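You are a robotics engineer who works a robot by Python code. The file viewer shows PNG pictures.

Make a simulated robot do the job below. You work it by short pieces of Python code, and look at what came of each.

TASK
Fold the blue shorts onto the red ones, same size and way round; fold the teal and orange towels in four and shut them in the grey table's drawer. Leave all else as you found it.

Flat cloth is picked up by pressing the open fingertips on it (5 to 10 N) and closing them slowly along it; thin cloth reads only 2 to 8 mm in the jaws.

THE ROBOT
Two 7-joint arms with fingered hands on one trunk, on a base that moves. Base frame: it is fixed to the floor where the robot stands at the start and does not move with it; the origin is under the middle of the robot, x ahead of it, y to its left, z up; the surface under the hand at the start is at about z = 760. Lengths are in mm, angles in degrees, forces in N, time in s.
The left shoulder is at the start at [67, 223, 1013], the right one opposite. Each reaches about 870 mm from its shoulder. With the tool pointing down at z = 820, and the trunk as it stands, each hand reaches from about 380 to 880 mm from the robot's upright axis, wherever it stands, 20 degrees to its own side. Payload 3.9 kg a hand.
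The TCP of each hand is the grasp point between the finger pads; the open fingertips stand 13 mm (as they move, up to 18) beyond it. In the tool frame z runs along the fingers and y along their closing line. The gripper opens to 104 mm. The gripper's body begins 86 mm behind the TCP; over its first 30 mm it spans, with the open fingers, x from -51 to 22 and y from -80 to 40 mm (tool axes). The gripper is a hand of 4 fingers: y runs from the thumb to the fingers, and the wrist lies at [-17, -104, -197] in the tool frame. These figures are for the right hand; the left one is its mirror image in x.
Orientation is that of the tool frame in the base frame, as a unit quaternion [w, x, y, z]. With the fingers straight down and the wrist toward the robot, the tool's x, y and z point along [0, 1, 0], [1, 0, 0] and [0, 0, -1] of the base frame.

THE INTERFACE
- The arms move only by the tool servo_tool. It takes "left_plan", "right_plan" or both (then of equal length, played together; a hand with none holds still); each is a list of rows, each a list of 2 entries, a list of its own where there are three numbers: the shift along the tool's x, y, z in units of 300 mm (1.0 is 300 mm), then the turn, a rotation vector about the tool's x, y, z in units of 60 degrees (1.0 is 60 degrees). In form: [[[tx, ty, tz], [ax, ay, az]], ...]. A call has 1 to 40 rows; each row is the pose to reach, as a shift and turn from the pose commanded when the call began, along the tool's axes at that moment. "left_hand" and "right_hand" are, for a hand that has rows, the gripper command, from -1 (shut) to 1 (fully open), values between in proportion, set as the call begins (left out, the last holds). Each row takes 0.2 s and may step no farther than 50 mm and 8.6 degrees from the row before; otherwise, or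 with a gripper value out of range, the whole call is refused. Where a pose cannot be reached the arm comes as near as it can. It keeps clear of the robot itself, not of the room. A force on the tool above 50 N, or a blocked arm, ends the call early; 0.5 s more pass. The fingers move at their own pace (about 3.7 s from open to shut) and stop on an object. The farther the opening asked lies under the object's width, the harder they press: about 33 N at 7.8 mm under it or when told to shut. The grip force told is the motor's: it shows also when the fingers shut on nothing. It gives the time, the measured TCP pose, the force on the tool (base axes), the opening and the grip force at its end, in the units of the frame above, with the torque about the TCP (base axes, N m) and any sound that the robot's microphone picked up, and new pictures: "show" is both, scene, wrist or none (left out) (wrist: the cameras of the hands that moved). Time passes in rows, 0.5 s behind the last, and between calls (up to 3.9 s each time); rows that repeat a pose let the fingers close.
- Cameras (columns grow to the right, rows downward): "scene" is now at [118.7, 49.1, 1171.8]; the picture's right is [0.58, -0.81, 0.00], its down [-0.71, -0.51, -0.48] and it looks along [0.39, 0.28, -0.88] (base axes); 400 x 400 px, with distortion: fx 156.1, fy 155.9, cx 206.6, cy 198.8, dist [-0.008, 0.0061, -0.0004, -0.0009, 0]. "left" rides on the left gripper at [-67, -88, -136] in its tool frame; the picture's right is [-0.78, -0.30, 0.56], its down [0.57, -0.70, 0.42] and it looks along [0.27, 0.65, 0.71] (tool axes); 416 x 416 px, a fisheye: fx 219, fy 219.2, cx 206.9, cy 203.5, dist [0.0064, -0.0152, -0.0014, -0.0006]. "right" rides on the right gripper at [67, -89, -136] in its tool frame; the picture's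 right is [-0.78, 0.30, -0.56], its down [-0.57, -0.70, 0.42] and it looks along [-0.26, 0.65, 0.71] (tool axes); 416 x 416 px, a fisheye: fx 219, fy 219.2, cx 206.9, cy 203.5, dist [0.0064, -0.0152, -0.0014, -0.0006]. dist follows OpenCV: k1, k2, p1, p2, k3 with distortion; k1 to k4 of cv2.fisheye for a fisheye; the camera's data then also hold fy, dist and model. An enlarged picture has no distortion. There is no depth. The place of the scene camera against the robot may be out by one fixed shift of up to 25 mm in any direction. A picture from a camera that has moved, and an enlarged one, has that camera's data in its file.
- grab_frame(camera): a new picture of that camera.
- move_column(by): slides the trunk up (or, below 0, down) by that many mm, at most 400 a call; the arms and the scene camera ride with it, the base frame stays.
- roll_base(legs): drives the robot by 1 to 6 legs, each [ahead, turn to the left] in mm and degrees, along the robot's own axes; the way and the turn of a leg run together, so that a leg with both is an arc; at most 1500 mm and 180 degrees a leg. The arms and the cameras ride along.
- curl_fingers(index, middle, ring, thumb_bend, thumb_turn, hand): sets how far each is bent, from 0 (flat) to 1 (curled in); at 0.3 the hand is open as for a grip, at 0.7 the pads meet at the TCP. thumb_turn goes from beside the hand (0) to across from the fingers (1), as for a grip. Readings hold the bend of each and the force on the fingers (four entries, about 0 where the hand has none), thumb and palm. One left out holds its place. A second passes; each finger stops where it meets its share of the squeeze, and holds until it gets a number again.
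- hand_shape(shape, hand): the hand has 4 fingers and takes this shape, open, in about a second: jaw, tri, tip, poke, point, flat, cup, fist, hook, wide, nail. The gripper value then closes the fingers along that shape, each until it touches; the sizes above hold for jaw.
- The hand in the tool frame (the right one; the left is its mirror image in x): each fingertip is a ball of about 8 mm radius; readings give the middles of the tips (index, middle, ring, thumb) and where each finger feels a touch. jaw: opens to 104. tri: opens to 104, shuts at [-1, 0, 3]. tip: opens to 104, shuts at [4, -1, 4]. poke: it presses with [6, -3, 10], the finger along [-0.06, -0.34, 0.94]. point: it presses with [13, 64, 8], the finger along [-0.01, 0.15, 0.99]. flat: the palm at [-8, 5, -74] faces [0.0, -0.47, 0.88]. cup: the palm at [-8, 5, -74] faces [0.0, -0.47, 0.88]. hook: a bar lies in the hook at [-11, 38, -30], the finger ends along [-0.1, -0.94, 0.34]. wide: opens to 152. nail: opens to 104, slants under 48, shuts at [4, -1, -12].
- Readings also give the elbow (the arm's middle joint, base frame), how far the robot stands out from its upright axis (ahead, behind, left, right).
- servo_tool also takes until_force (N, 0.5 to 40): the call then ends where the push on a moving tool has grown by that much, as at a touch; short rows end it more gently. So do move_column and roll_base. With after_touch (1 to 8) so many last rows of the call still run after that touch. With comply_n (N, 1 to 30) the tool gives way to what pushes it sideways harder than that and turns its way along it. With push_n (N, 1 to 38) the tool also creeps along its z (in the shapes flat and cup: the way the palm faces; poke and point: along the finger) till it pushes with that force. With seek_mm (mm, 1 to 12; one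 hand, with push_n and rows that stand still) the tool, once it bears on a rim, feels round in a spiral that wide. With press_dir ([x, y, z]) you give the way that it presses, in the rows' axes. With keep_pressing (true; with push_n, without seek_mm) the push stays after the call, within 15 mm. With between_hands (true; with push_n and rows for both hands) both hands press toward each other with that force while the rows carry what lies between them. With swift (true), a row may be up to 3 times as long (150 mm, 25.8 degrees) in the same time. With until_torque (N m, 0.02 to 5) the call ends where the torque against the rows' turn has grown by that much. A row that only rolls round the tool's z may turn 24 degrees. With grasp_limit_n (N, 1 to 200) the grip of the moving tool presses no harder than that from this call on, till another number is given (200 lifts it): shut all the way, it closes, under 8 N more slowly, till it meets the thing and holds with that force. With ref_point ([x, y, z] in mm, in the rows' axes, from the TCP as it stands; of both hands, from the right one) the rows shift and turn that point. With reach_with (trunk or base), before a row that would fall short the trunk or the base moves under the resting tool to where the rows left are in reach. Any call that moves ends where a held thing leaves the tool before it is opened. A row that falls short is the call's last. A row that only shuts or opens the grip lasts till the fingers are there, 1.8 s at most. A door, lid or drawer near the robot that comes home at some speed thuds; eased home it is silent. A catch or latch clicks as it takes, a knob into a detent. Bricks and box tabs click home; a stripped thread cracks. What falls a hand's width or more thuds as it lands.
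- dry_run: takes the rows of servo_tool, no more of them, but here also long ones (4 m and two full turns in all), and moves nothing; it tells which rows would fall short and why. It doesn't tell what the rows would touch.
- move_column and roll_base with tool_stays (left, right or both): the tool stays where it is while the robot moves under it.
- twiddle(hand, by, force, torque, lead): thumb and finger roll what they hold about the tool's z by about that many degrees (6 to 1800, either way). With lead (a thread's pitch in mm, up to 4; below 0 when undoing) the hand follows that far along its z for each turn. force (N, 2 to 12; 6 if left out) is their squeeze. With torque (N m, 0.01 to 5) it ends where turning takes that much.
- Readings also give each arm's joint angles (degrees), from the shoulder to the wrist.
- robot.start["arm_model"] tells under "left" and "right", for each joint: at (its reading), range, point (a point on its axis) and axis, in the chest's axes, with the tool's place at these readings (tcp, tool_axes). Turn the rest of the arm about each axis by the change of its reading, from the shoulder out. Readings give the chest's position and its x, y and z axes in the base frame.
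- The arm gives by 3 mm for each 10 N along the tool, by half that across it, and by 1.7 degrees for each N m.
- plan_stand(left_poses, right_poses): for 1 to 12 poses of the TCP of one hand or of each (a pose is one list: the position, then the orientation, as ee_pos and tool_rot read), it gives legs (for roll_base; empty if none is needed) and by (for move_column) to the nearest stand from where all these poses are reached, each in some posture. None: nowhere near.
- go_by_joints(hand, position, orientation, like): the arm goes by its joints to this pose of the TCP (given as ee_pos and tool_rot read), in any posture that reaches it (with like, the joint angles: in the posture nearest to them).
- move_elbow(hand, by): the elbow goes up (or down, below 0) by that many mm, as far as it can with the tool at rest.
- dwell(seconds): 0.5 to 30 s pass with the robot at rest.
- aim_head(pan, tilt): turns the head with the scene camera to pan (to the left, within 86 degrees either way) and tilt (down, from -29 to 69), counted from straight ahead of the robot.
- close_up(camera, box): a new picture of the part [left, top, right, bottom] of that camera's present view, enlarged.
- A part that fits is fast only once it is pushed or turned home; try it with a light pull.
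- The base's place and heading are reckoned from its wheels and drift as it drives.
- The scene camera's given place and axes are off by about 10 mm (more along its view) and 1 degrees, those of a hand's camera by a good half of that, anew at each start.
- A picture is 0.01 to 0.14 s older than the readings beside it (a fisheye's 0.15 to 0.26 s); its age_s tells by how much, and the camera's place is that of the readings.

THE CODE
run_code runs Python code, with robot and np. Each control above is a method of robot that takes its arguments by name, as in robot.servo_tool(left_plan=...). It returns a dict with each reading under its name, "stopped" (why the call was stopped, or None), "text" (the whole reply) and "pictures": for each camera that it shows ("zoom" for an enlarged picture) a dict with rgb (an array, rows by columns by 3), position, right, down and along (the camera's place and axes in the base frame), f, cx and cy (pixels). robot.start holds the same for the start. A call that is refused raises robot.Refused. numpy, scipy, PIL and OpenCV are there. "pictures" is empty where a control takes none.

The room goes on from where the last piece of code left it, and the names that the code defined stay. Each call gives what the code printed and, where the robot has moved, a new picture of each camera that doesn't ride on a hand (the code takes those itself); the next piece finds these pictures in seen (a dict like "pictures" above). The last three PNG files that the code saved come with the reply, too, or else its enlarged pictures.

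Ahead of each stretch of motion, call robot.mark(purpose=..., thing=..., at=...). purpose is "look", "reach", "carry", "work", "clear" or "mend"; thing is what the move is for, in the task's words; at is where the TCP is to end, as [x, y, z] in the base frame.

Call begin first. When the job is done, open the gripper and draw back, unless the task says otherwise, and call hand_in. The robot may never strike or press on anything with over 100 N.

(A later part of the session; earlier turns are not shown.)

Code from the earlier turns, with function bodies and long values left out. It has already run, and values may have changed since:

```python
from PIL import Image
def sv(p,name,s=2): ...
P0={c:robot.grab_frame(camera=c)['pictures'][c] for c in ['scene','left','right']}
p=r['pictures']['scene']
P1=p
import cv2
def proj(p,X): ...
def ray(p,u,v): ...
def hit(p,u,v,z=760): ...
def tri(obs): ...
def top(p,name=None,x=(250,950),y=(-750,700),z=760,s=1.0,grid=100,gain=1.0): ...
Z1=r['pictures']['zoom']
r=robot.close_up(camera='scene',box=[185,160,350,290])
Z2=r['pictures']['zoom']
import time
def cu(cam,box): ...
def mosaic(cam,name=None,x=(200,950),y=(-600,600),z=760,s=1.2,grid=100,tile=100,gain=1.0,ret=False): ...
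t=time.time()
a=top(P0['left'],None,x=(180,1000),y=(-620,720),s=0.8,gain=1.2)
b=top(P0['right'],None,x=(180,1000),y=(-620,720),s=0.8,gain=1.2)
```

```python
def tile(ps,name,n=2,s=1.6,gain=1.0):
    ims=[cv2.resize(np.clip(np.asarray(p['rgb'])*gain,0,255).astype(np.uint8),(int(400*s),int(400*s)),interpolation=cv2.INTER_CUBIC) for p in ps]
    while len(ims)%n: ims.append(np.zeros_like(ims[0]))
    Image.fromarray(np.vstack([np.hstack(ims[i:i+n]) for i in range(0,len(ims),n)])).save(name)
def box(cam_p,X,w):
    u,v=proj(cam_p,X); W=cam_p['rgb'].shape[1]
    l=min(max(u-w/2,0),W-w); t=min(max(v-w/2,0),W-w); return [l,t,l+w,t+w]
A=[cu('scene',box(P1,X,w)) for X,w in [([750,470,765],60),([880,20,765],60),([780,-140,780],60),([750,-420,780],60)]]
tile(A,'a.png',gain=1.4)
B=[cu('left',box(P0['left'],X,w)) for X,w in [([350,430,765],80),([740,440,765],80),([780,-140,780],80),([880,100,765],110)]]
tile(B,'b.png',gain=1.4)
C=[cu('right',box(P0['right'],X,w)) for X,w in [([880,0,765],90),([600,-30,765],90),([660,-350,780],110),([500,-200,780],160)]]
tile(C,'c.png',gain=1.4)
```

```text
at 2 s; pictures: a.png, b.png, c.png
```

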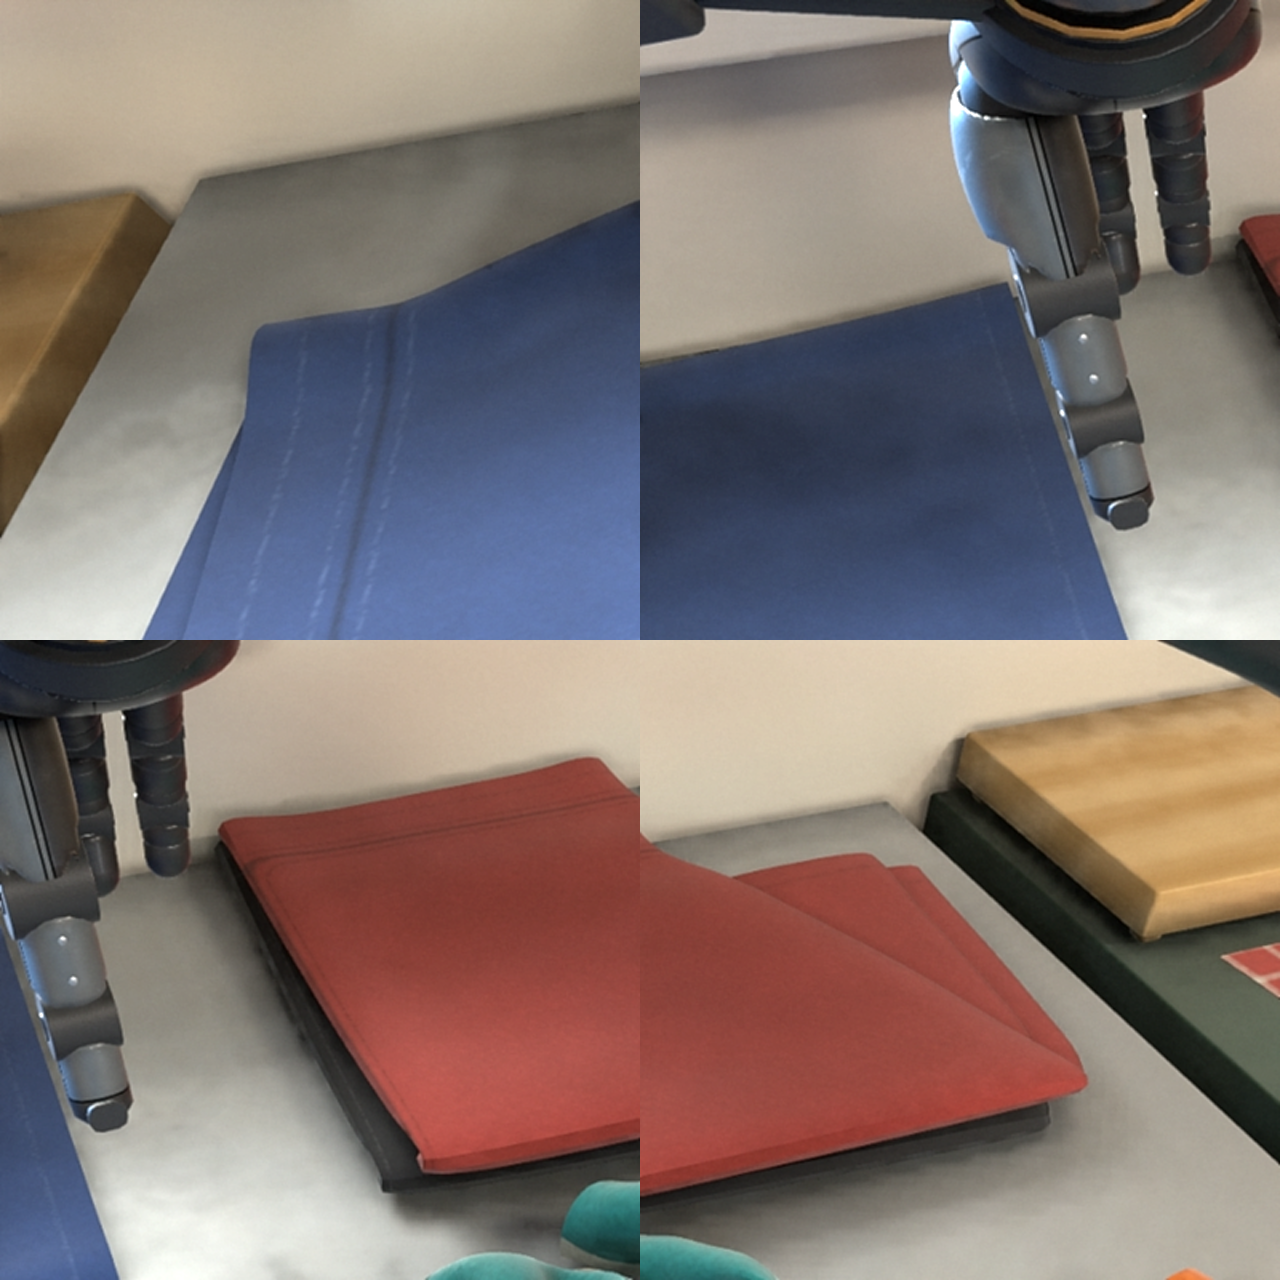

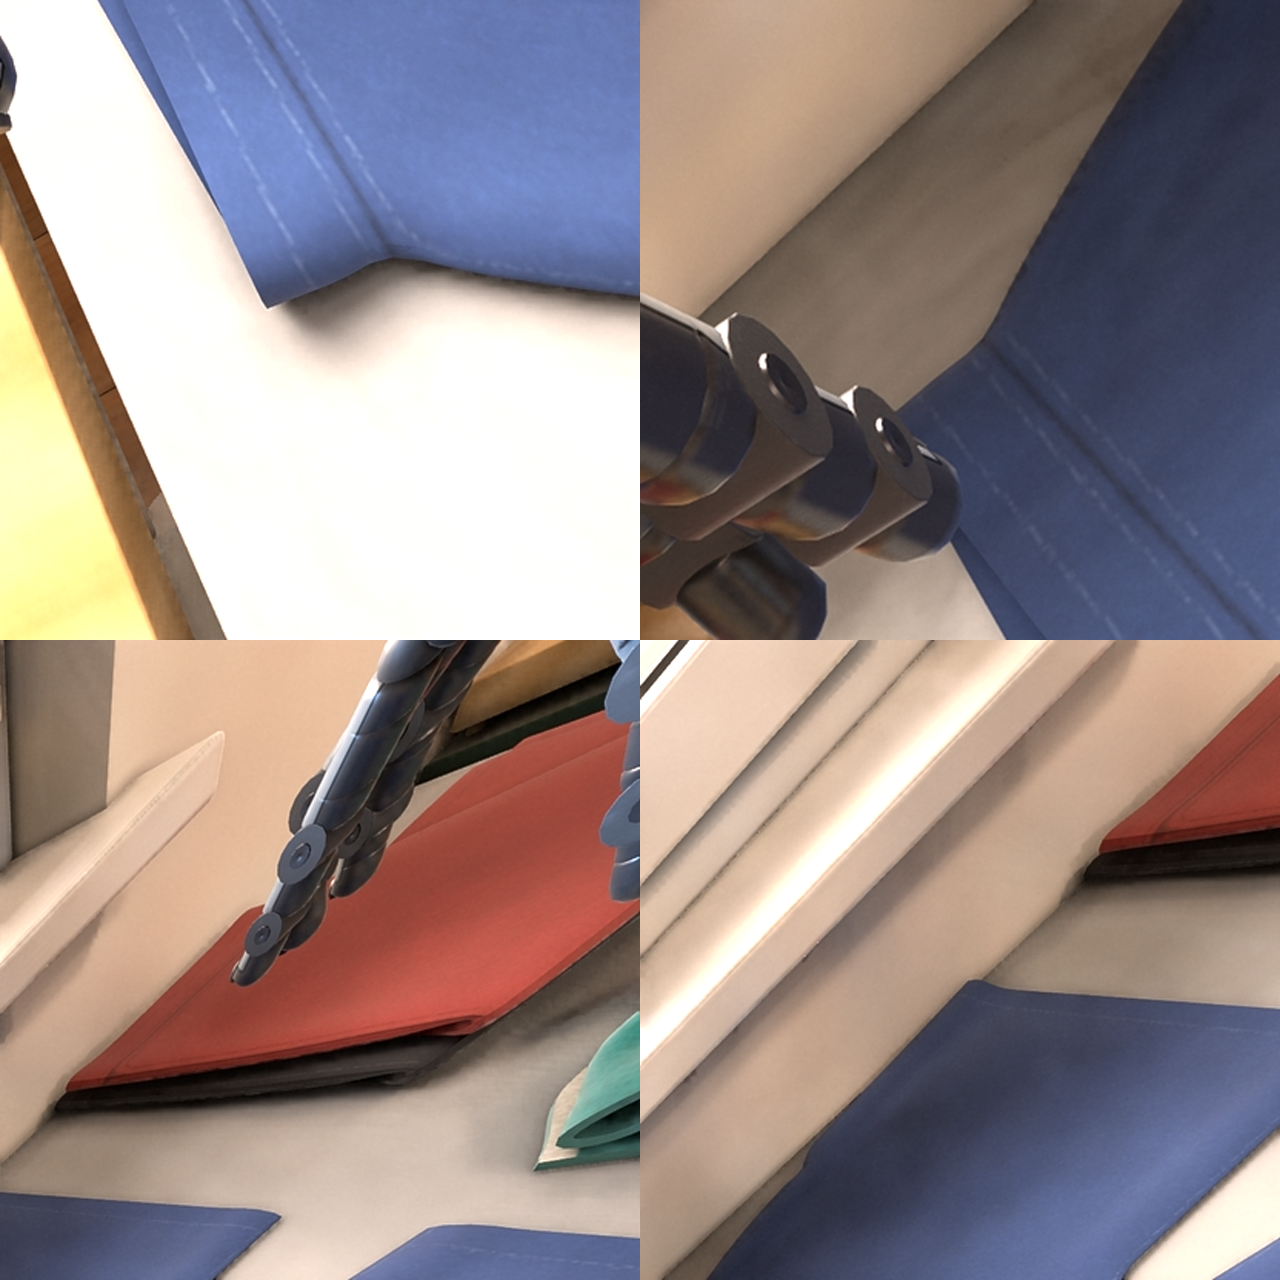

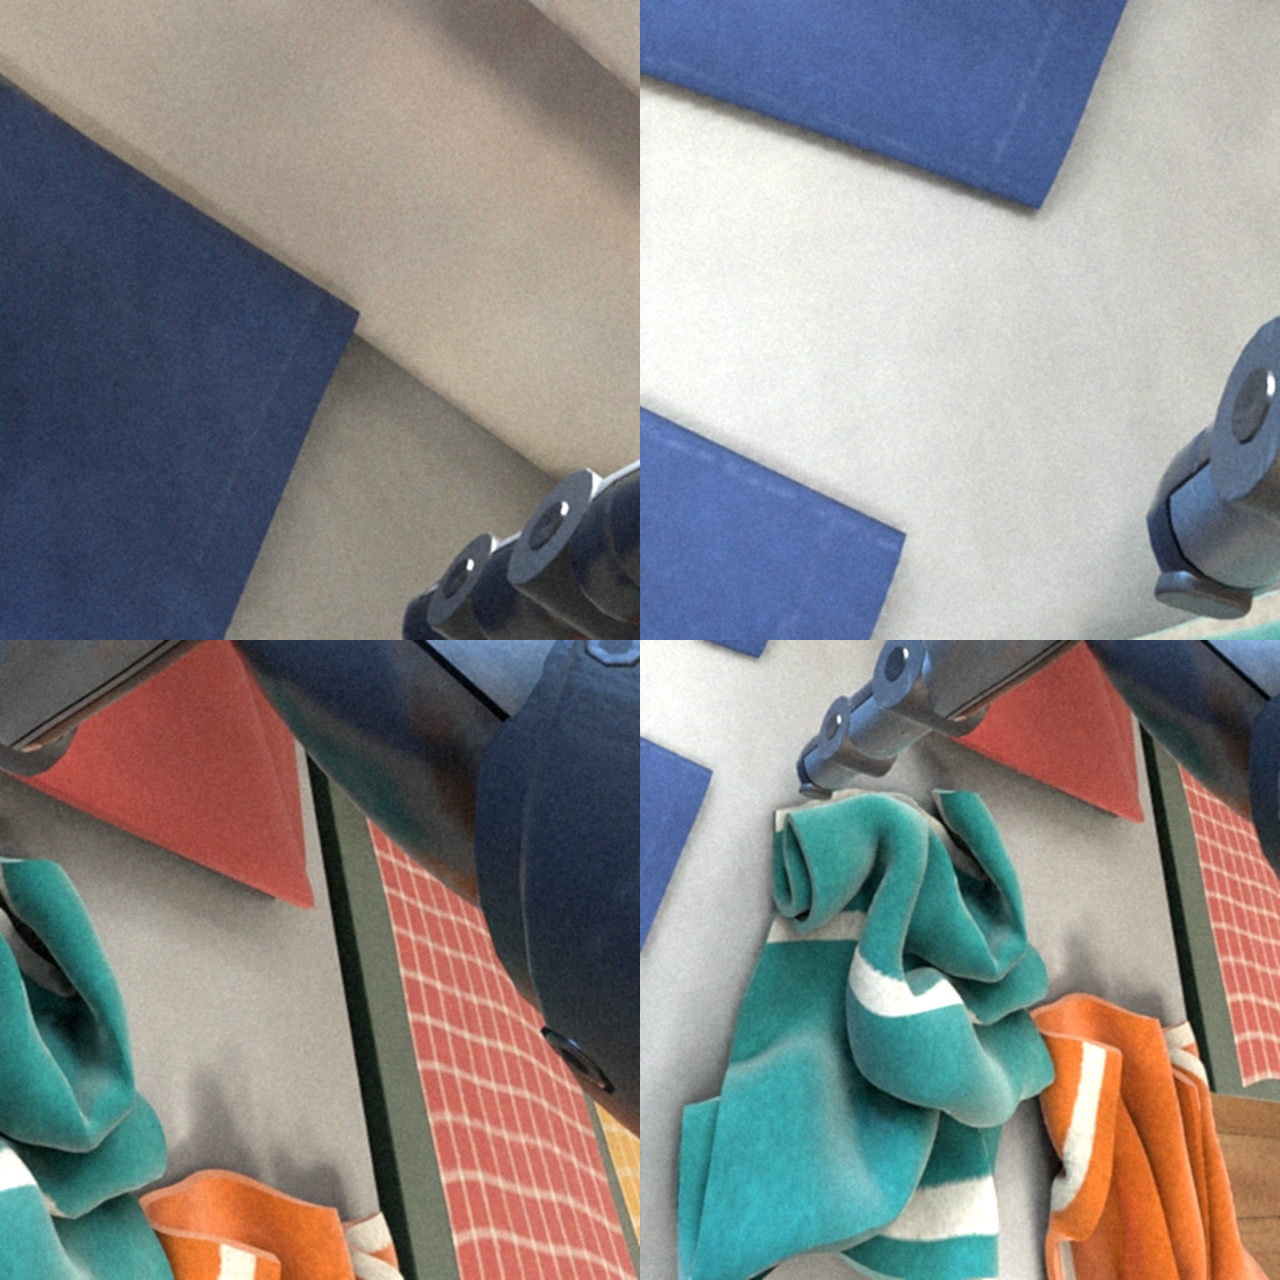

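```python
from scipy.spatial.transform import Rotation as Rot
np.set_printoptions(precision=1,suppress=True,linewidth=160)
def T(L,u,v,s=1.6,n=2):
    w=400*s; i=int(u//w)+n*int(v//w); return (L[i],(u%w)/s-0.5+0.5/s,(v%w)/s-0.5+0.5/s)
def Qm(q): return Rot.from_quat([q[1],q[2],q[3],q[0]]).as_matrix()
def Mq(M):
    q=Rot.from_matrix(M).as_quat(); return [q[3],q[0],q[1],q[2]]
def fromtop(p,x,y,z=760):
    u,v=proj(p,[x,y,z]); return (p,u,v)
print('near inner hem',tri([T(C,905,535),fromtop(P1,545.5,-33)]), tri([T(C,905,535),T(B,440,1227)]))
print('far inner hem',tri([T(C,1038,208),fromtop(P1,615,-27)]), tri([T(C,1038,208),T(B,280,1215)]))
print('far outer hem',tri([T(C,358,313),T(A,1010,285)]),tri([T(C,358,313),T(B,975,982)]))
print('red waist left',tri([T(A,222,825),T(B,67,1087)]))
print('red near left',tri([T(A,425,1165),T(B,482,1025)]))
print('red near right',tri([T(A,1085,1080),T(C,313,905)]))
print('black near left',tri([T(A,385,1190),T(B,412,1085)]))
print('sill end top',tri([(Z1,95,27),T(B,222,733)]),'bottom',tri([(Z1,96,55),T(B,215,790)]))
print('waist near corner',tri([T(B,268,305),(P0['scene'],307/2,303/2)]))
st=robot.start
R=Qm(st['right_tool_rot']); tips=np.array(st['right_ee_pos'])+np.array(st['right_fingertips'])@R.T
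print(tips)
print(proj(A[1],tips)*1.6+[640,0]); print(proj(C[1],tips)*1.6+[640,0]); print(proj(B[2],tips)*1.6+[0,640])
```

```text
near inner hem (array([552.7, -34.7, 753.1]), [1.707687641082453, 1.7076876410824338]) (array([551.9, -33. , 766. ]), [0.423827007316219, 0.4238270073162571])
far inner hem (array([619.6, -27.7, 756.2]), [0.6725599113049572, 0.6725599113049462]) (array([618.6, -23.5, 770.7]), [4.407029527748464, 4.407029527748503])
far outer hem (array([940.2,  -2.3, 742.8]), [2.505941304727365, 2.5059413047273473]) (array([899.3,   3. , 770.2]), [0.9641184898451063, 0.9641184898452287])
red waist left (array([ 910.8, -119.8,  779.1]), [2.1130762454354923, 2.1130762454354244])
red near left (array([ 643.1, -151.6,  776.3]), [2.888680464997064, 2.8886804649969324])
red near right (array([ 673.8, -447.3,  765.3]), [2.670034088417309, 2.6700340884174008])
black near left (array([ 654.7, -138. ,  757.2]), [2.8610056781774404, 2.861005678177456])
sill end top (array([ 883.1, -202. ,  922.6]), [2.8107399205393566, 2.8107399205391514]) bottom (array([ 880.8, -201.6,  897. ]), [0.3075038261535331, 0.30750382615335053])
waist near corner (array([338.3, 433.1, 776.4]), [1.1731830642953796, 1.1731830642952994])
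[[662.  -19.6 898.1]
 [662.7 -42.6 897.9]
 [661.5 -66.8 901.9]
 [543.3 -31.6 900.5]]
[[1036.   291.3]
 [1106.4  280.7]
 [1178.6  261.3]
 [1118.8  497.4]]
[[1431.6 -234.1]
 [1535.1 -156.4]
 [1652.   -80.4]
 [1225.6  559.5]]
[[275.5 955.2]
 [324.2 912.4]
 [387.5 850.1]
 [714.7 826.9]]
at 2 s; pictures: none, as the robot has not moved
```

```python
print('left foot',hit(P1,119,337,0),hit(P0['scene'],174,233,0), tri([(P1,119,337),(P0['scene'],174,233)]))
print('right foot',hit(P1,262,277,0),hit(P0['scene'],297,312,0), tri([(P1,262,277),(P0['scene'],297,312)]))
print('estop',tri([(P1,172.5,346),(P0['scene'],197,273)]),'led',tri([(P1,224.5,328.5),(P0['scene'],235.5,305)]))
for z in (200,250,300): print(z,[hit(P1,u,v,z) for u,v in [(152,370),(165,325),(195,314),(228,309),(248,345)]])
print('handle',tri([(P1,264.5,266.5),(P0['scene'],332,316)]),tri([(P1,291,256),(P0['scene'],382,344)]))
AM=robot.start['arm_model']
def fk(h,q,full=False):
    m=AM[h]; Rr=np.eye(3); t=np.zeros(3); pts=[];axs=[]
    for i in range(7):
        a=np.array(m['axis'][i]);a/=np.linalg.norm(a);p=np.array(m['point'][i])
        pts.append(Rr@p+t);axs.append(Rr@a)
        Ri=Rot.from_rotvec(a*np.radians(q[i]-m['at'][i])).as_matrix()
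        t=Rr@(p-Ri@p)+t; Rr=Rr@Ri
    P=Rr@np.array(m['tcp'])+t; M=Rr@np.array(m['tool_axes']).T
    return (P,M,np.array(pts),np.array(axs)) if full else (P,M)
for h in AM:
    P,M,pts,axs=fk(h,AM[h]['at'],True); print(h,P,pts,np.linalg.norm(pts[3]-pts[1]),np.linalg.norm(pts[5]-pts[3]))
print(robot.dry_run(right_plan=[[[0,-1.0,0.4],[0,0,0]]])['text'])
```

```text
left foot [247.5 464.1   0. ] [250.9 449.5   0. ] (array([230.7, 385.3, 189.8]), [1.3167785737222595, 1.3167785737221467])
right foot [ 320.7 -475.9    0. ] [ 316.  -493.3    0. ] (array([ 291.2, -411.4,  174.2]), [4.6786819827985004, 4.678681982798414])
estop (array([132. , 112.5, 358.5]), [4.1077064038496305, 4.107706403849582]) led (array([128.7, -99.7, 359.1]), [4.152664459422205, 4.152664459422172])
200 [array([ 81.6, 234.4, 200. ]), array([218.6, 167.1, 200. ]), array([223. ,  14.7, 200. ]), array([ 198.9, -155.8,  200. ]), array([  45.5, -198.4,  200. ])]
250 [array([ 85. , 221.2, 250. ]), array([215.2, 157.3, 250. ]), array([219.3,  12.6, 250. ]), array([ 196.4, -149.2,  250. ]), array([  50.7, -189.8,  250. ])]
300 [array([ 88.5, 208. , 300. ]), array([211.7, 147.5, 300. ]), array([215.6,  10.6, 300. ]), array([ 193.9, -142.7,  300. ]), array([  56. , -181.1,  300. ])]
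handle (array([ 234.7, -219.4,  734.4]), [3.371494871383175, 3.3714948713830957]) (array([ 235.7, -287.8,  767.8]), [1.6350015900303403, 1.6350015900304589])
left [452.5 408.9 -58.9] [[ 69.8 153.4   0.1]
 [ 66.9 222.9   0.3]
 [ 60.2 306.  -23.5]
 [ 70.1 506.1 -65.1]
 [161.7 480.3  -3.9]
 [347.4 425.2 137.4]
 [380.7 425.3  93.6]] 290.67101678701994 352.7695423360696
right [ 602.4  -32.  -111.2] [[  69.8 -153.7    0.1]
 [  90.2 -218.    16.8]
 [ 162.6 -265.6   20.3]
 [ 347.3 -352.3   35.4]
 [ 426.  -275.7   62.4]
 [ 497.3  -47.8   85. ]
 [ 530.6  -48.    41.2]] 290.6593538835453 343.04578411634793
every row is in reach
right fingertips at the last pose, as now bent (base frame): [[362.0, -21.0, 778.0], [363.0, -44.0, 777.0], [362.0, -68.0, 781.0], [243.0, -33.0, 779.0]]
at 2 s; pictures: scene
```

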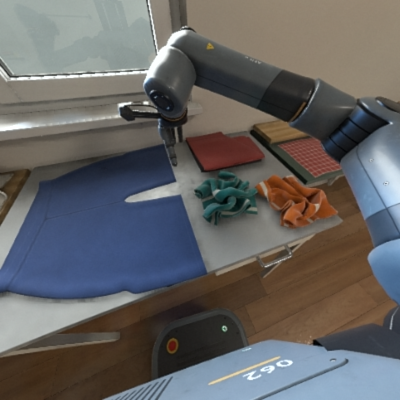

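```python
D=[cu('scene',b) for b in ([0,260,140,400],[130,260,270,400],[210,200,350,340],[260,90,400,230])]
tile(D,'a.png',gain=1.5)
```

```text
at 2 s; pictures: a.png
```

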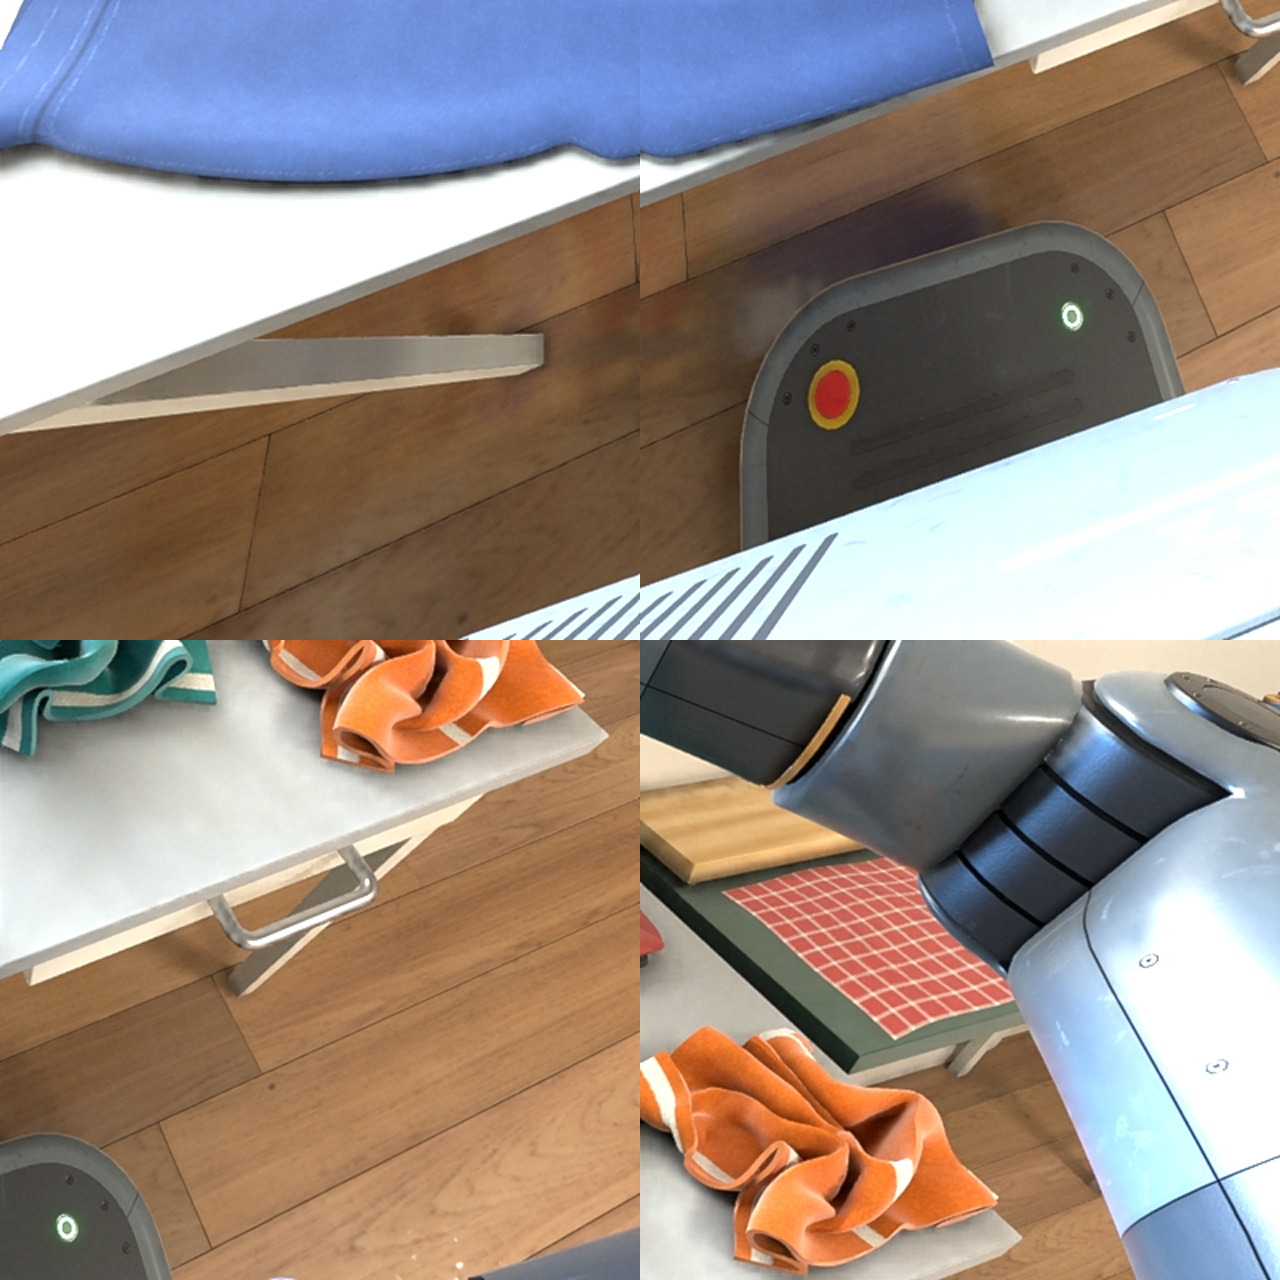

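```python
from scipy.spatial.transform import Slerp
from scipy.interpolate import PchipInterpolator, CubicSpline
from scipy.optimize import least_squares
M0=np.array([[0,1,0],[1,0,0],[0,0,-1.]]).T
def ori(yaw=0,tilt=0,roll=0):
    # yaw about z; tilt>0: fingers point ahead; roll>0: fingers point to the left
    return Rot.from_euler('z',yaw,degrees=True).as_matrix()@Rot.from_euler('y',-tilt,degrees=True).as_matrix()@Rot.from_euler('x',roll,degrees=True).as_matrix()@M0
S=dict(robot.start); S.update({k:v for k,v in r.items() if k not in('pictures','text')})
def upd(r,pr=True):
    S.update({k:v for k,v in r.items() if k not in('pictures',)})
    if pr:
        print('t',r.get('time'),'stopped',r.get('stopped'),'base',r.get('robot x, y, heading'),'chest z',r.get('chest position',[0,0,0])[2])
        for h in('left','right'):
            if h+'_ee_pos' in r: print(' ',h,r[h+'_ee_pos'],'ytr',ytr(Qm(r[h+'_tool_rot'])),'F',r[h+'_contact_force'],'open',r[h+'_opening'],'grip',r[h+'_grasp_force'],'ff',r[h+'_finger forces'],'q',np.round(r[h+'_joint angles']).astype(int).tolist(),'elb',np.round(r[h+'_elbow']).astype(int).tolist())
        ex=[l for l in r.get('text','').split('\n') if not any(l.startswith(k) for k in('left_','right_','time','trunk travel','robot x','stands out','chest','head pan'))]
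        if ex: print('  |',' | '.join(ex))
    return r
def ytr(M):
    e=Rot.from_matrix(M@M0.T).as_euler('ZYX',degrees=True); return np.array([e[0],-e[1],e[2]])
def cur(h): return np.array(S[h+'_ee_pos'],float),Qm(S[h+'_tool_rot'])
def torows(P0_,M0_,poses):
    return [[(M0_.T@(np.asarray(P)-P0_)/300).tolist(),(Rot.from_matrix(M0_.T@M).as_rotvec()/np.radians(60)).tolist()] for P,M in poses]
def dense(h,wps,start=None,N=400,ts=None):
    P,M=start if start is not None else cur(h)
    Ps=[P]+[np.asarray(w[0],float) for w in wps]; Ms=[M]
    for w in wps: Ms.append(Ms[-1] if len(w)<2 or w[1] is None else w[1])
    if ts is None: ts=np.arange(len(Ps))
    f=PchipInterpolator(ts,np.array(Ps)); sl=Slerp(ts,Rot.from_matrix(np.array(Ms)))
    return f,sl
def plan(W,v=40,w=7.0,hold=0,ease=True,starts=None):
    # W: {hand:[(P,M),...]} with equally many waypoints; returns absolute poses per row
    hs=list(W); n=len(W[hs[0]]); seg=np.zeros(n)
    for h in hs:
        P,M=(starts or {}).get(h) or cur(h)
        for i,wp in enumerate(W[h]):
            P2=np.asarray(wp[0],float); M2=M if len(wp)<2 or wp[1] is None else wp[1]
            seg[i]=max(seg[i],np.linalg.norm(P2-P)/v,np.degrees(Rot.from_matrix(M.T@M2).magnitude())/w,1e-3); P,M=P2,M2
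    ts=np.r_[0,np.cumsum(seg)]; tt=np.linspace(0,ts[-1],800); F={h:dense(h,W[h],(starts or {}).get(h),ts=ts) for h in hs}
    d=np.zeros(799)
    for h in hs:
        p=F[h][0](tt); R_=F[h][1](np.clip(tt,0,ts[-1]))
        d=np.maximum(d,np.maximum(np.linalg.norm(np.diff(p,axis=0),axis=1)/v,np.degrees((R_[:-1].inv()*R_[1:]).magnitude())/w))
    c=np.r_[0,np.cumsum(d+1e-9)]; L=c[-1]
    k=max(1,int(np.ceil(L+(1.3 if ease else 0))))
    sp=np.ones(k)
    if ease and k>=4: sp[0]=0.5; sp[-1]=0.4; sp[-2]=0.8
    s=np.cumsum(sp)/sp.sum()*L; t=np.clip(np.interp(s,c,tt),0,ts[-1])
    out={}
    for h in hs:
        o=[(F[h][0](x),F[h][1](x).as_matrix()) for x in t]; out[h]=o+[o[-1]]*hold
    return out
def dry(pl,pr=True):
    r=robot.dry_run(**{h+'_plan':torows(*cur(h),pl[h]) for h in pl})
    if pr: print(r['text'])
    return r
def gv(mm): return float(np.clip(mm/104*2-1,-1,1))
def run(pl,grip=None,pr=True,**kw):
    n=len(next(iter(pl.values()))); r=None
    for i in range(0,n,40):
        a={h+'_plan':torows(*cur(h),pl[h][i:i+40]) for h in pl}
        for h,g in (grip or {}).items(): a[h+'_hand']=g
        r=upd(robot.servo_tool(**a,**kw),pr and i+40>=n)
        if r['stopped']:
            if not pr or i+40<n: upd(r)
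            break
    return r
def ik(h,P,M,base=(0,0,0),cz=1013,q0=None):
    Rb=Rot.from_euler('z',base[2],degrees=True).as_matrix(); Pc=Rb.T@(np.asarray(P,float)-[base[0],base[1],cz]); Mc=Rb.T@M
    rg=np.array(AM[h]['range']); q0=np.array(S[h+'_joint angles'] if q0 is None else q0,float)
    def f(q):
        p,m=fk(h,q); return np.r_[p-Pc,Rot.from_matrix(m@Mc.T).as_rotvec()*200,(q-q0)*0.02]
    s=least_squares(f,np.clip(q0,rg[:,0]+2.1,rg[:,1]-2.1),bounds=(rg[:,0]+2,rg[:,1]-2),max_nfev=60)
    return s.x,float(np.linalg.norm(s.fun[:6]))
def asif(P,M,base,cz=None):
    b0=S['robot x, y, heading']; z0=S['chest position'][2]
    Rb=Rot.from_euler('z',b0[2]-base[2],degrees=True).as_matrix()
    return Rb@(np.asarray(P,float)-[base[0],base[1],cz or z0])+[b0[0],b0[1],z0],Rb@M
def dryat(W,base,cz=None,pr=True):
    r=dry({h:[asif(P,M,base,cz) for P,M in W[h]] for h in W},False)
    t=' / '.join(l for l in r['text'].split('\n') if 'fingertips at' not in l)
    if pr: print(base,cz,t)
    return t
Y=ori(4)
W={'left':[([365,405,860],Y),([365,405,772],Y),([540,420,950],Y),([690,428,790],Y)],
   'right':[([275,-15,860],Y),([275,-15,772],Y),([540,3,1060],Y),([830,25,790],ori(4,10))]}
for base in [(0,0,0),(0,0,10),(0,0,20),(-40,0,20),(-80,0,20)]:
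    for cz in (1013,1113,1200):
        dryat(W,base,cz)
```

```text
(0, 0, 0) 1013 left hand would fall short: row 1, 2, 3, 4 (row 1: joint 4 at its end (1 is at the shoulder); short by 43.0 mm and 1.0 degrees; another posture of the arm reaches the last pose; with reach_with the robot looks for a place from which the rows are in reach) / right hand would fall short: row 1, 2, 4 (row 1: joint 4 at its end (1 is at the shoulder); short by 24.0 mm and 0.0 degrees; another posture of the arm reaches the last pose; with reach_with the robot looks for a place from which the rows are in reach)
(0, 0, 0) 1113 right hand would fall short: row 1, 2, 4 (row 1: the arm would meet the robot's body; short by 9.0 mm and 0.0 degrees; the last pose is in reach with the trunk moved by -100.0 mm; with reach_with the robot looks for a place from which the rows are in reach)
(0, 0, 0) 1200 right hand would fall short: row 1, 4 (row 1: the arm would meet the robot's body; short by 11.0 mm and 0.0 degrees; the last pose is in reach with the trunk moved by -200.0 mm; with reach_with the robot looks for a place from which the rows are in reach)
(0, 0, 10) 1013 right hand would fall short: row 1, 2, 3 (row 1: joint 4 at its end (1 is at the shoulder); short by 66.0 mm and 1.0 degrees; another posture of the arm reaches the last pose; with reach_with the robot looks for a place from which the rows are in reach)
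(0, 0, 10) 1113 right hand would fall short: row 1, 2, 3 (row 1: the arm would meet the robot's body; short by 40.0 mm and 1.0 degrees; another posture of the arm reaches the last pose; with reach_with the robot looks for a place from which the rows are in reach)
(0, 0, 10) 1200 right hand would fall short: row 1, 2, 4 (row 1: the arm would meet the robot's body; short by 21.0 mm and 0.0 degrees; the last pose is in reach with the trunk moved by -50.0 mm; with reach_with the robot looks for a place from which the rows are in reach)
(0, 0, 20) 1013 right hand would fall short: row 1, 2, 3 (row 1: joint 4 at its end (1 is at the shoulder); short by 98.0 mm and 4.0 degrees; another posture of the arm reaches the last pose; with reach_with the robot looks for a place from which the rows are in reach)
(0, 0, 20) 1113 right hand would fall short: row 1, 2, 3 (row 1: joint 1, 4 at its end (1 is at the shoulder); short by 82.0 mm and 3.0 degrees; another posture of the arm reaches the last pose; with reach_with the robot looks for a place from which the rows are in reach)
(0, 0, 20) 1200 left hand would fall short: row 4 (row 4: the arm is stretched; short by 7.0 mm and 0.0 degrees; the last pose is in reach with the trunk moved by -50.0 mm; with reach_with the robot looks for a place from which the rows are in reach) / right hand would fall short: row 1, 2 (row 1: the arm would meet the robot's body; short by 37.0 mm and 1.0 degrees; another posture of the arm reaches the last pose; with reach_with the robot looks for a place from which the rows are in reach)
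(-40, 0, 20) 1013 left hand would fall short: row 4 (row 4: the arm is stretched; short by 5.0 mm and 0.0 degrees; the last pose is in reach with the trunk moved by -50.0 mm; with reach_with the robot looks for a place from which the rows are in reach) / right hand would fall short: row 1, 2, 3 (row 1: joint 4 at its end (1 is at the shoulder); short by 72.0 mm and 3.0 degrees; another posture of the arm reaches the last pose; with reach_with the robot looks for a place from which the rows are in reach)
(-40, 0, 20) 1113 left hand would fall short: row 4 (row 4: the arm is stretched; short by 23.0 mm and 0.0 degrees; the last pose is in reach with the trunk moved by -150.0 mm; with reach_with the robot looks for a place from which the rows are in reach) / right hand would fall short: row 1, 2, 3 (row 1: joint 1, 4 at its end (1 is at the shoulder); short by 51.0 mm and 2.0 degrees; another posture of the arm reaches the last pose; with reach_with the robot looks for a place from which the rows are in reach)
(-40, 0, 20) 1200 left hand would fall short: row 4 (row 4: the arm is stretched; short by 49.0 mm and 0.0 degrees; the last pose is in reach with the trunk moved by -250.0 mm; with reach_with the robot looks for a place from which the rows are in reach) / right hand would fall short: row 4 (row 4: joint 4 at its end (1 is at the shoulder); short by 20.0 mm and 1.0 degrees; the last pose is in reach with the trunk moved by -50.0 mm; with reach_with the robot looks for a place from which the rows are in reach)
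(-80, 0, 20) 1013 left hand would fall short: row 4 (row 4: the arm is stretched; short by 60.0 mm and 0.0 degrees; no clear posture reaches the last pose from here; it does with the base 100.0 mm ahead and 0.0 to the left; with reach_with the robot looks for a place from which the rows are in reach) / right hand would fall short: row 1, 2, 3, 4 (row 1: joint 4 at its end (1 is at the shoulder); short by 44.0 mm and 2.0 degrees; another posture of the arm reaches the last pose; with reach_with the robot looks for a place from which the rows are in reach)
(-80, 0, 20) 1113 left hand would fall short: row 4 (row 4: the arm is stretched; short by 71.0 mm and 0.0 degrees; no clear posture reaches the last pose from here; it does with the base 100.0 mm ahead and 0.0 to the left and the trunk moved by -150.0; with reach_with the robot looks for a place from which the rows are in reach) / right hand would fall short: row 1, 2, 4 (row 1: joint 4 at its end (1 is at the shoulder); short by 24.0 mm and 1.0 degrees; the last pose is in reach with the trunk moved by -100.0 mm; with reach_with the robot looks for a place from which the rows are in reach)
(-80, 0, 20) 1200 left hand would fall short: row 4 (row 4: the arm is stretched; short by 92.0 mm and 0.0 degrees; no clear posture reaches the last pose from here; it does with the base 100.0 mm ahead and 0.0 to the left and the trunk moved by -150.0; with reach_with the robot looks for a place from which the rows are in reach) / right hand would fall short: row 4 (row 4: joint 4 at its end (1 is at the shoulder); short by 62.0 mm and 1.0 degrees; the last pose is in reach with the trunk moved by -200.0 mm; with reach_with the robot looks for a place from which the rows are in reach)
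at 2 s; pictures: scene
```

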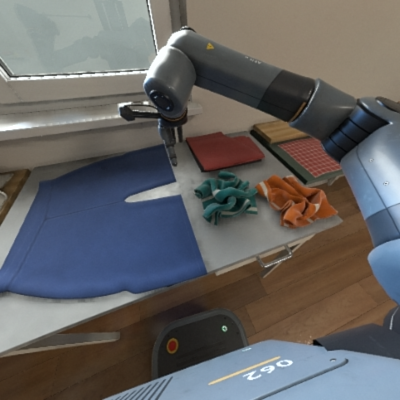

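```python
robot.mark(purpose='look',thing='free floor around the robot',at=S['right_ee_pos'])
r=upd(robot.aim_head(pan=-86,tilt=35),False); PA=r['pictures']['scene']
r=upd(robot.aim_head(pan=86,tilt=35),False); PB=r['pictures']['scene']
tile([PB,PA],'a.png',s=1.8,gain=1.2)
```

```text
at 6 s; pictures: scene, a.png
```

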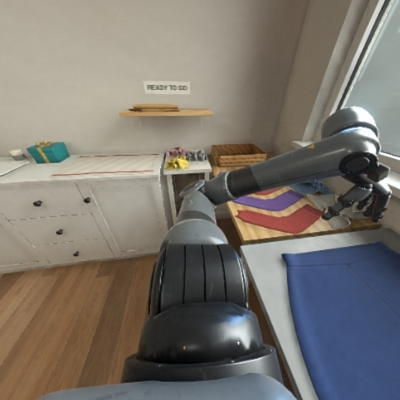

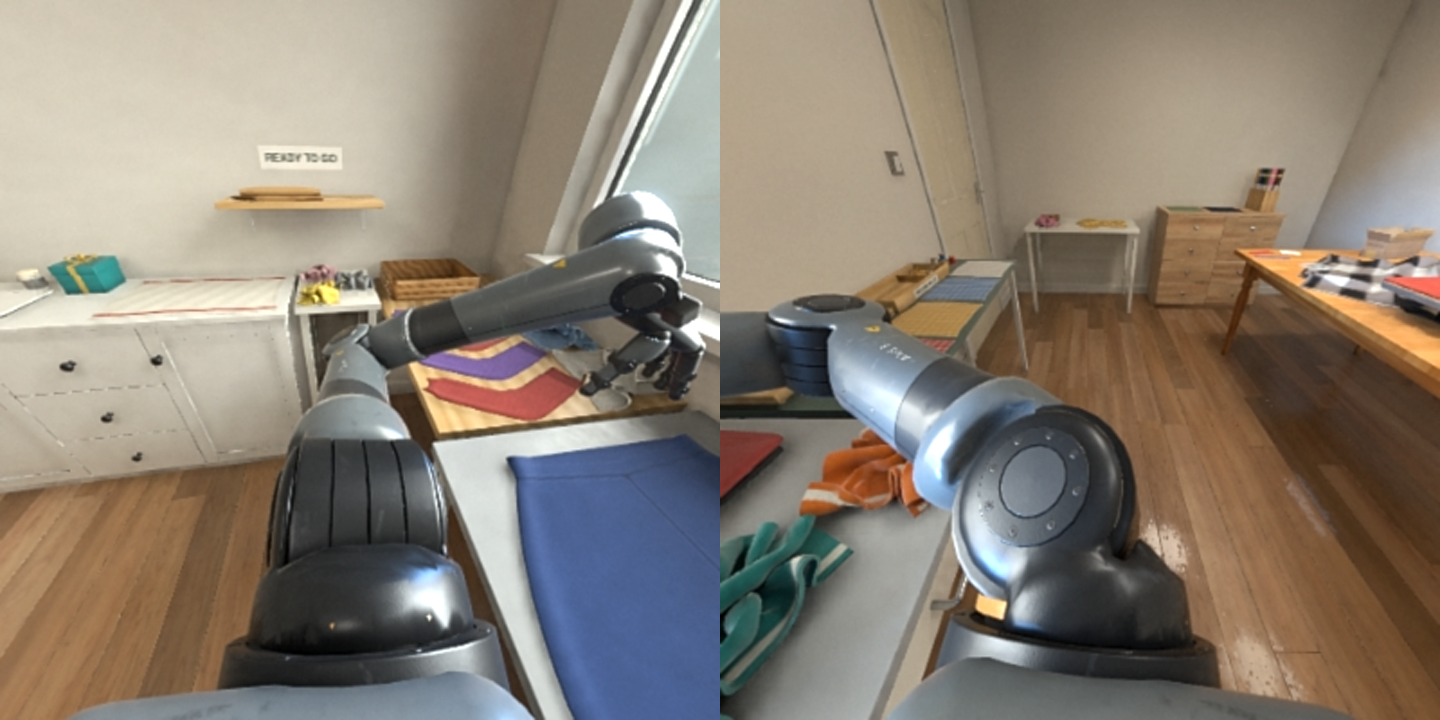

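```python
for z in (720,760): print(z,[hit(PA,(u-720)/1.8,v/1.8,z) for u,v in [(1237,251),(1340,305),(1438,362)]])
print('foot',hit(PA,(1226-720)/1.8,353/1.8,0))
print('sideboard',hit(PB,0,490/1.8,0),hit(PB,300/1.8,455/1.8,0))
Wn={'left':[([365,405,860],Y),([365,405,772],Y),([400,408,880],Y),([470,415,950],Y)],
   'right':[([275,-15,860],Y),([275,-15,772],Y),([320,-12,940],Y),([440,-3,1050],Y)]}
for base in [(-120,0,0),(-150,0,0),(-120,-10,10),(-150,-13,10),(-150,-20,15),(-150,-26,20),(-180,-24,15)]:
    for cz in (1013,1113,1180):
        dryat(Wn,base,cz)
```

```text
720 [array([ -786.9, -2170.9,   720. ]), array([ -916.5, -1298.8,   720. ]), array([-940.2, -884.7,  720. ])]
760 [array([ -719.2, -2006.8,   760. ]), array([ -838.4, -1204.5,   760. ]), array([-860.3, -823.5,  760. ])]
foot [ -851.6 -1996.3     0. ]
sideboard [-1557.3   939.3     0. ] [-241.9 1025.5    0. ]
(-120, 0, 0) 1013 every row is in reach
(-120, 0, 0) 1113 every row is in reach
(-120, 0, 0) 1180 every row is in reach
(-150, 0, 0) 1013 every row is in reach
(-150, 0, 0) 1113 every row is in reach
(-150, 0, 0) 1180 every row is in reach
(-120, -10, 10) 1013 every row is in reach
(-120, -10, 10) 1113 every row is in reach
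(-120, -10, 10) 1180 every row is in reach
(-150, -13, 10) 1013 every row is in reach
(-150, -13, 10) 1113 every row is in reach
(-150, -13, 10) 1180 every row is in reach
(-150, -20, 15) 1013 every row is in reach
(-150, -20, 15) 1113 every row is in reach
(-150, -20, 15) 1180 every row is in reach
(-150, -26, 20) 1013 every row is in reach
(-150, -26, 20) 1113 every row is in reach
(-150, -26, 20) 1180 every row is in reach
(-180, -24, 15) 1013 every row is in reach
(-180, -24, 15) 1113 every row is in reach
(-180, -24, 15) 1180 every row is in reach
at 6 s; pictures: scene
```

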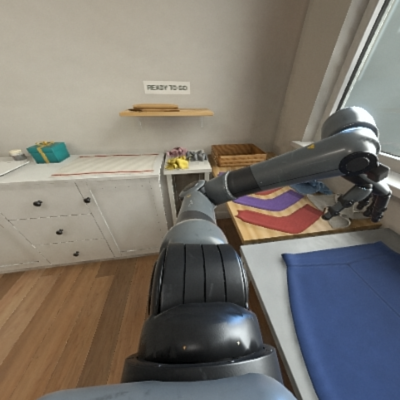

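```python
robot.mark(purpose='reach',thing='near side edge of the blue shorts',at=[355,388,780])
upd(robot.aim_head(pan=8,tilt=52),False)
upd(robot.roll_base(legs=[[-125,10]]))
upd(robot.move_column(by=80))
pl=plan({'left':[([357,388,850],Y)],'right':[([282,5,850],Y)]})
dry(pl)
r=run(pl,grip={'left':gv(50),'right':gv(50)})
print(S['left_fingertips'],S['right_fingertips'])
```

```text
t 10.2 stopped None base [-125.0, -11.8, 10.5] chest z 1012.8
  left [248.6, 471.7, 953.9] ytr [10.   0.1  0.2] F [-0.1, 0.0, 0.0] open 103.7 grip 0.0 ff [0.0, 0.0, 0.0, 0.0, 0.1, 0.0] q [-8, 74, 37, 131, 77, -90, 28] elb [-145, 499, 948]
  right [474.5, 64.6, 901.0] ytr [10.4  0.2 -0.4] F [0.0, -0.3, -0.3] open 103.7 grip 0.1 ff [0.0, 0.0, 0.1, 0.0, 0.0, 0.0] q [82, 50, -57, 93, -119, 84, -122] elb [280, -296, 1048]
t 11.7 stopped None base [-125.0, -11.8, 10.6] chest z 1091.6
  left [248.2, 471.8, 1032.9] ytr [10.1  0.1  0.2] F [-0.3, 0.0, 0.2] open 103.7 grip 0.0 ff [0.1, 0.0, 0.0, 0.1, 0.0, 0.0] q [-8, 74, 37, 131, 77, -90, 28] elb [-146, 500, 1028]
  right [474.7, 65.3, 980.8] ytr [10.4  0.2 -0.4] F [-0.3, 0.2, 0.0] open 103.7 grip 0.1 ff [0.0, 0.1, 0.0, 0.0, 0.1, 0.0] q [82, 50, -57, 92, -119, 84, -122] elb [280, -296, 1128]
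every row is in reach
left fingertips at the last pose, as now bent (base frame): [[417.0, 380.0, 849.0], [416.0, 403.0, 848.0], [414.0, 427.0, 852.0], [297.0, 384.0, 850.0]]
right fingertips at the last pose, as now bent (base frame): [[339.0, 21.0, 848.0], [342.0, -2.0, 847.0], [344.0, -26.0, 851.0], [221.0, 0.0, 850.0]]
t 13.8 stopped None base [-125.0, -11.8, 10.6] chest z 1091.6
  left [356.2, 388.3, 850.9] ytr [4.  0.2 0.1] F [-0.3, 0.1, 0.0] open 50.3 grip 0.0 ff [0.0, 0.0, 0.1, 0.0, 0.0, 0.1] q [10, 71, -15, 125, 49, -66, 38] elb [-83, 496, 997]
  right [281.1, 4.6, 850.5] ytr [ 3.9  0.2 -0. ] F [0.0, 0.0, 0.1] open 50.0 grip 0.0 ff [0.0, 0.0, 0.0, 0.0, 0.1, 0.0] q [69, 58, -66, 135, -132, 94, -86] elb [256, -352, 1083]
  | left joints allow a turn about the tool's z of: [210.0, -120.0] | right joints allow a turn about the tool's z of: [280.0, -60.0]
[[-10.1, 32.8, 3.9], [11.4, 33.7, 4.5], [32.0, 32.8, 0.1], [-0.3, -33.4, 3.1]] [[9.6, 33.3, 4.5], [-11.0, 33.4, 3.6], [-32.3, 32.8, -0.3], [-0.1, -34.5, 1.9]]
at 14 s; pictures: scene
```

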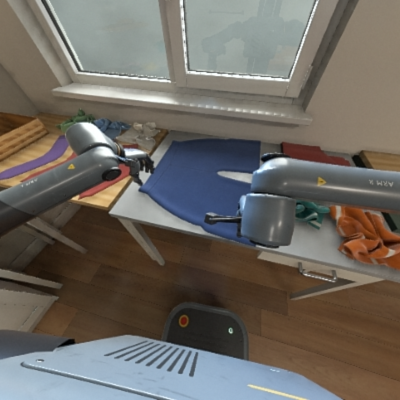

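```python
def G(c): return robot.grab_frame(camera=c)['pictures'][c]
def tips(h):
    P,M=cur(h); return P+np.array(S[h+'_fingertips'])@M.T
def mark_top(im,pts,x,y,s,col=(255,0,0)):
    for p in pts: cv2.circle(im,(int((y[1]-p[1])*s),int((x[1]-p[0])*s)),int(8*s),col,1)
    return im
def handtop(h,z=765,w=150,s=2.2,c=None):
    P,_=cur(h); c=P if c is None else c; x=(round(c[0])-w,round(c[0])+w); y=(round(c[1])-w,round(c[1])+w)
    p=G(h); zz=cu(h,box(p,[c[0],c[1],z],260))
    im=top(p,None,x,y,z,s,50,1.2); return mark_top(im,tips(h),x,y,s),p
a,L1=handtop('left'); b,R1=handtop('right'); Image.fromarray(np.hstack([a,b])).save('a.png')
tile([L1,R1],'b.png',s=1.8)
```

```text
at 14 s; pictures: a.png, b.png
```

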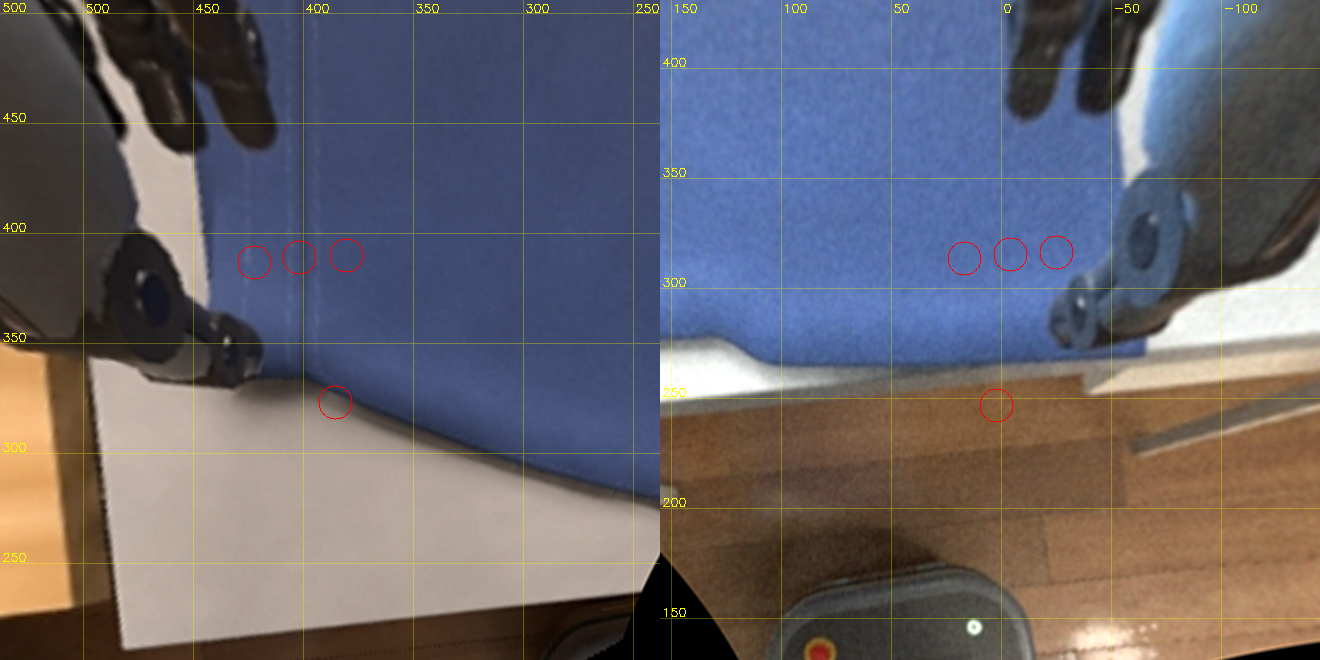

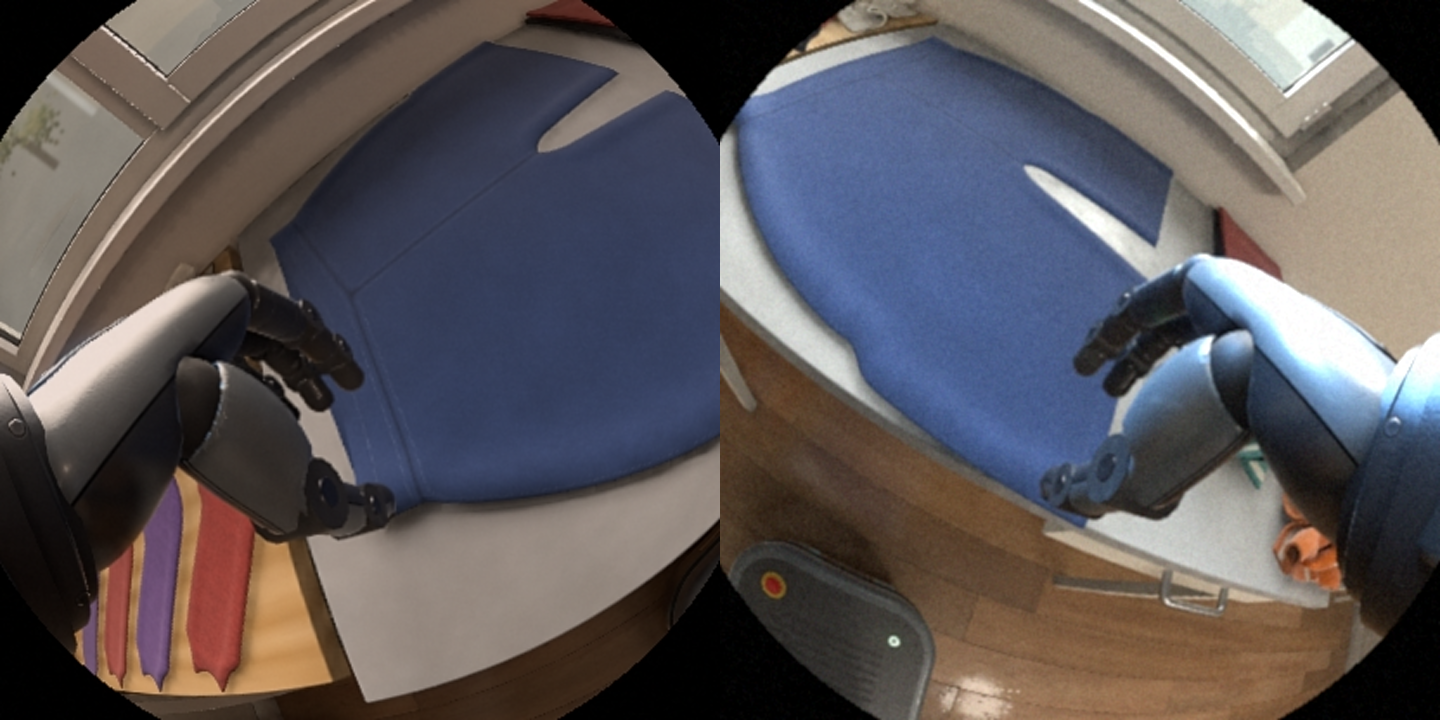

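```python
def overlay(p,pts,rad=8,col=(255,0,0),gain=1.4):
    im=np.clip(np.asarray(p['rgb'])*gain,0,255).astype(np.uint8).copy()
    for X in pts:
        u,v=proj(p,X); 
        if u<-1000: continue
        d=np.dot(np.asarray(X)-p['position'],p['along']); cv2.circle(im,(int(round(u)),int(round(v))),max(1,int(rad*p['f']/d)),col,1)
    q=dict(p); q['rgb']=im; return q
o=[]
for h,p in(('left',L1),('right',R1)):
    z=cu(h,box(p,cur(h)[0],130)); o.append(overlay(z,tips(h)))
ps=G('scene')
o.append(overlay(cu('scene',box(ps,cur('left')[0],60)),tips('left')))
o.append(overlay(cu('scene',box(ps,cur('right')[0],70)),tips('right')))
tile(o,'a.png')
```

```text
at 14 s; pictures: a.png
```

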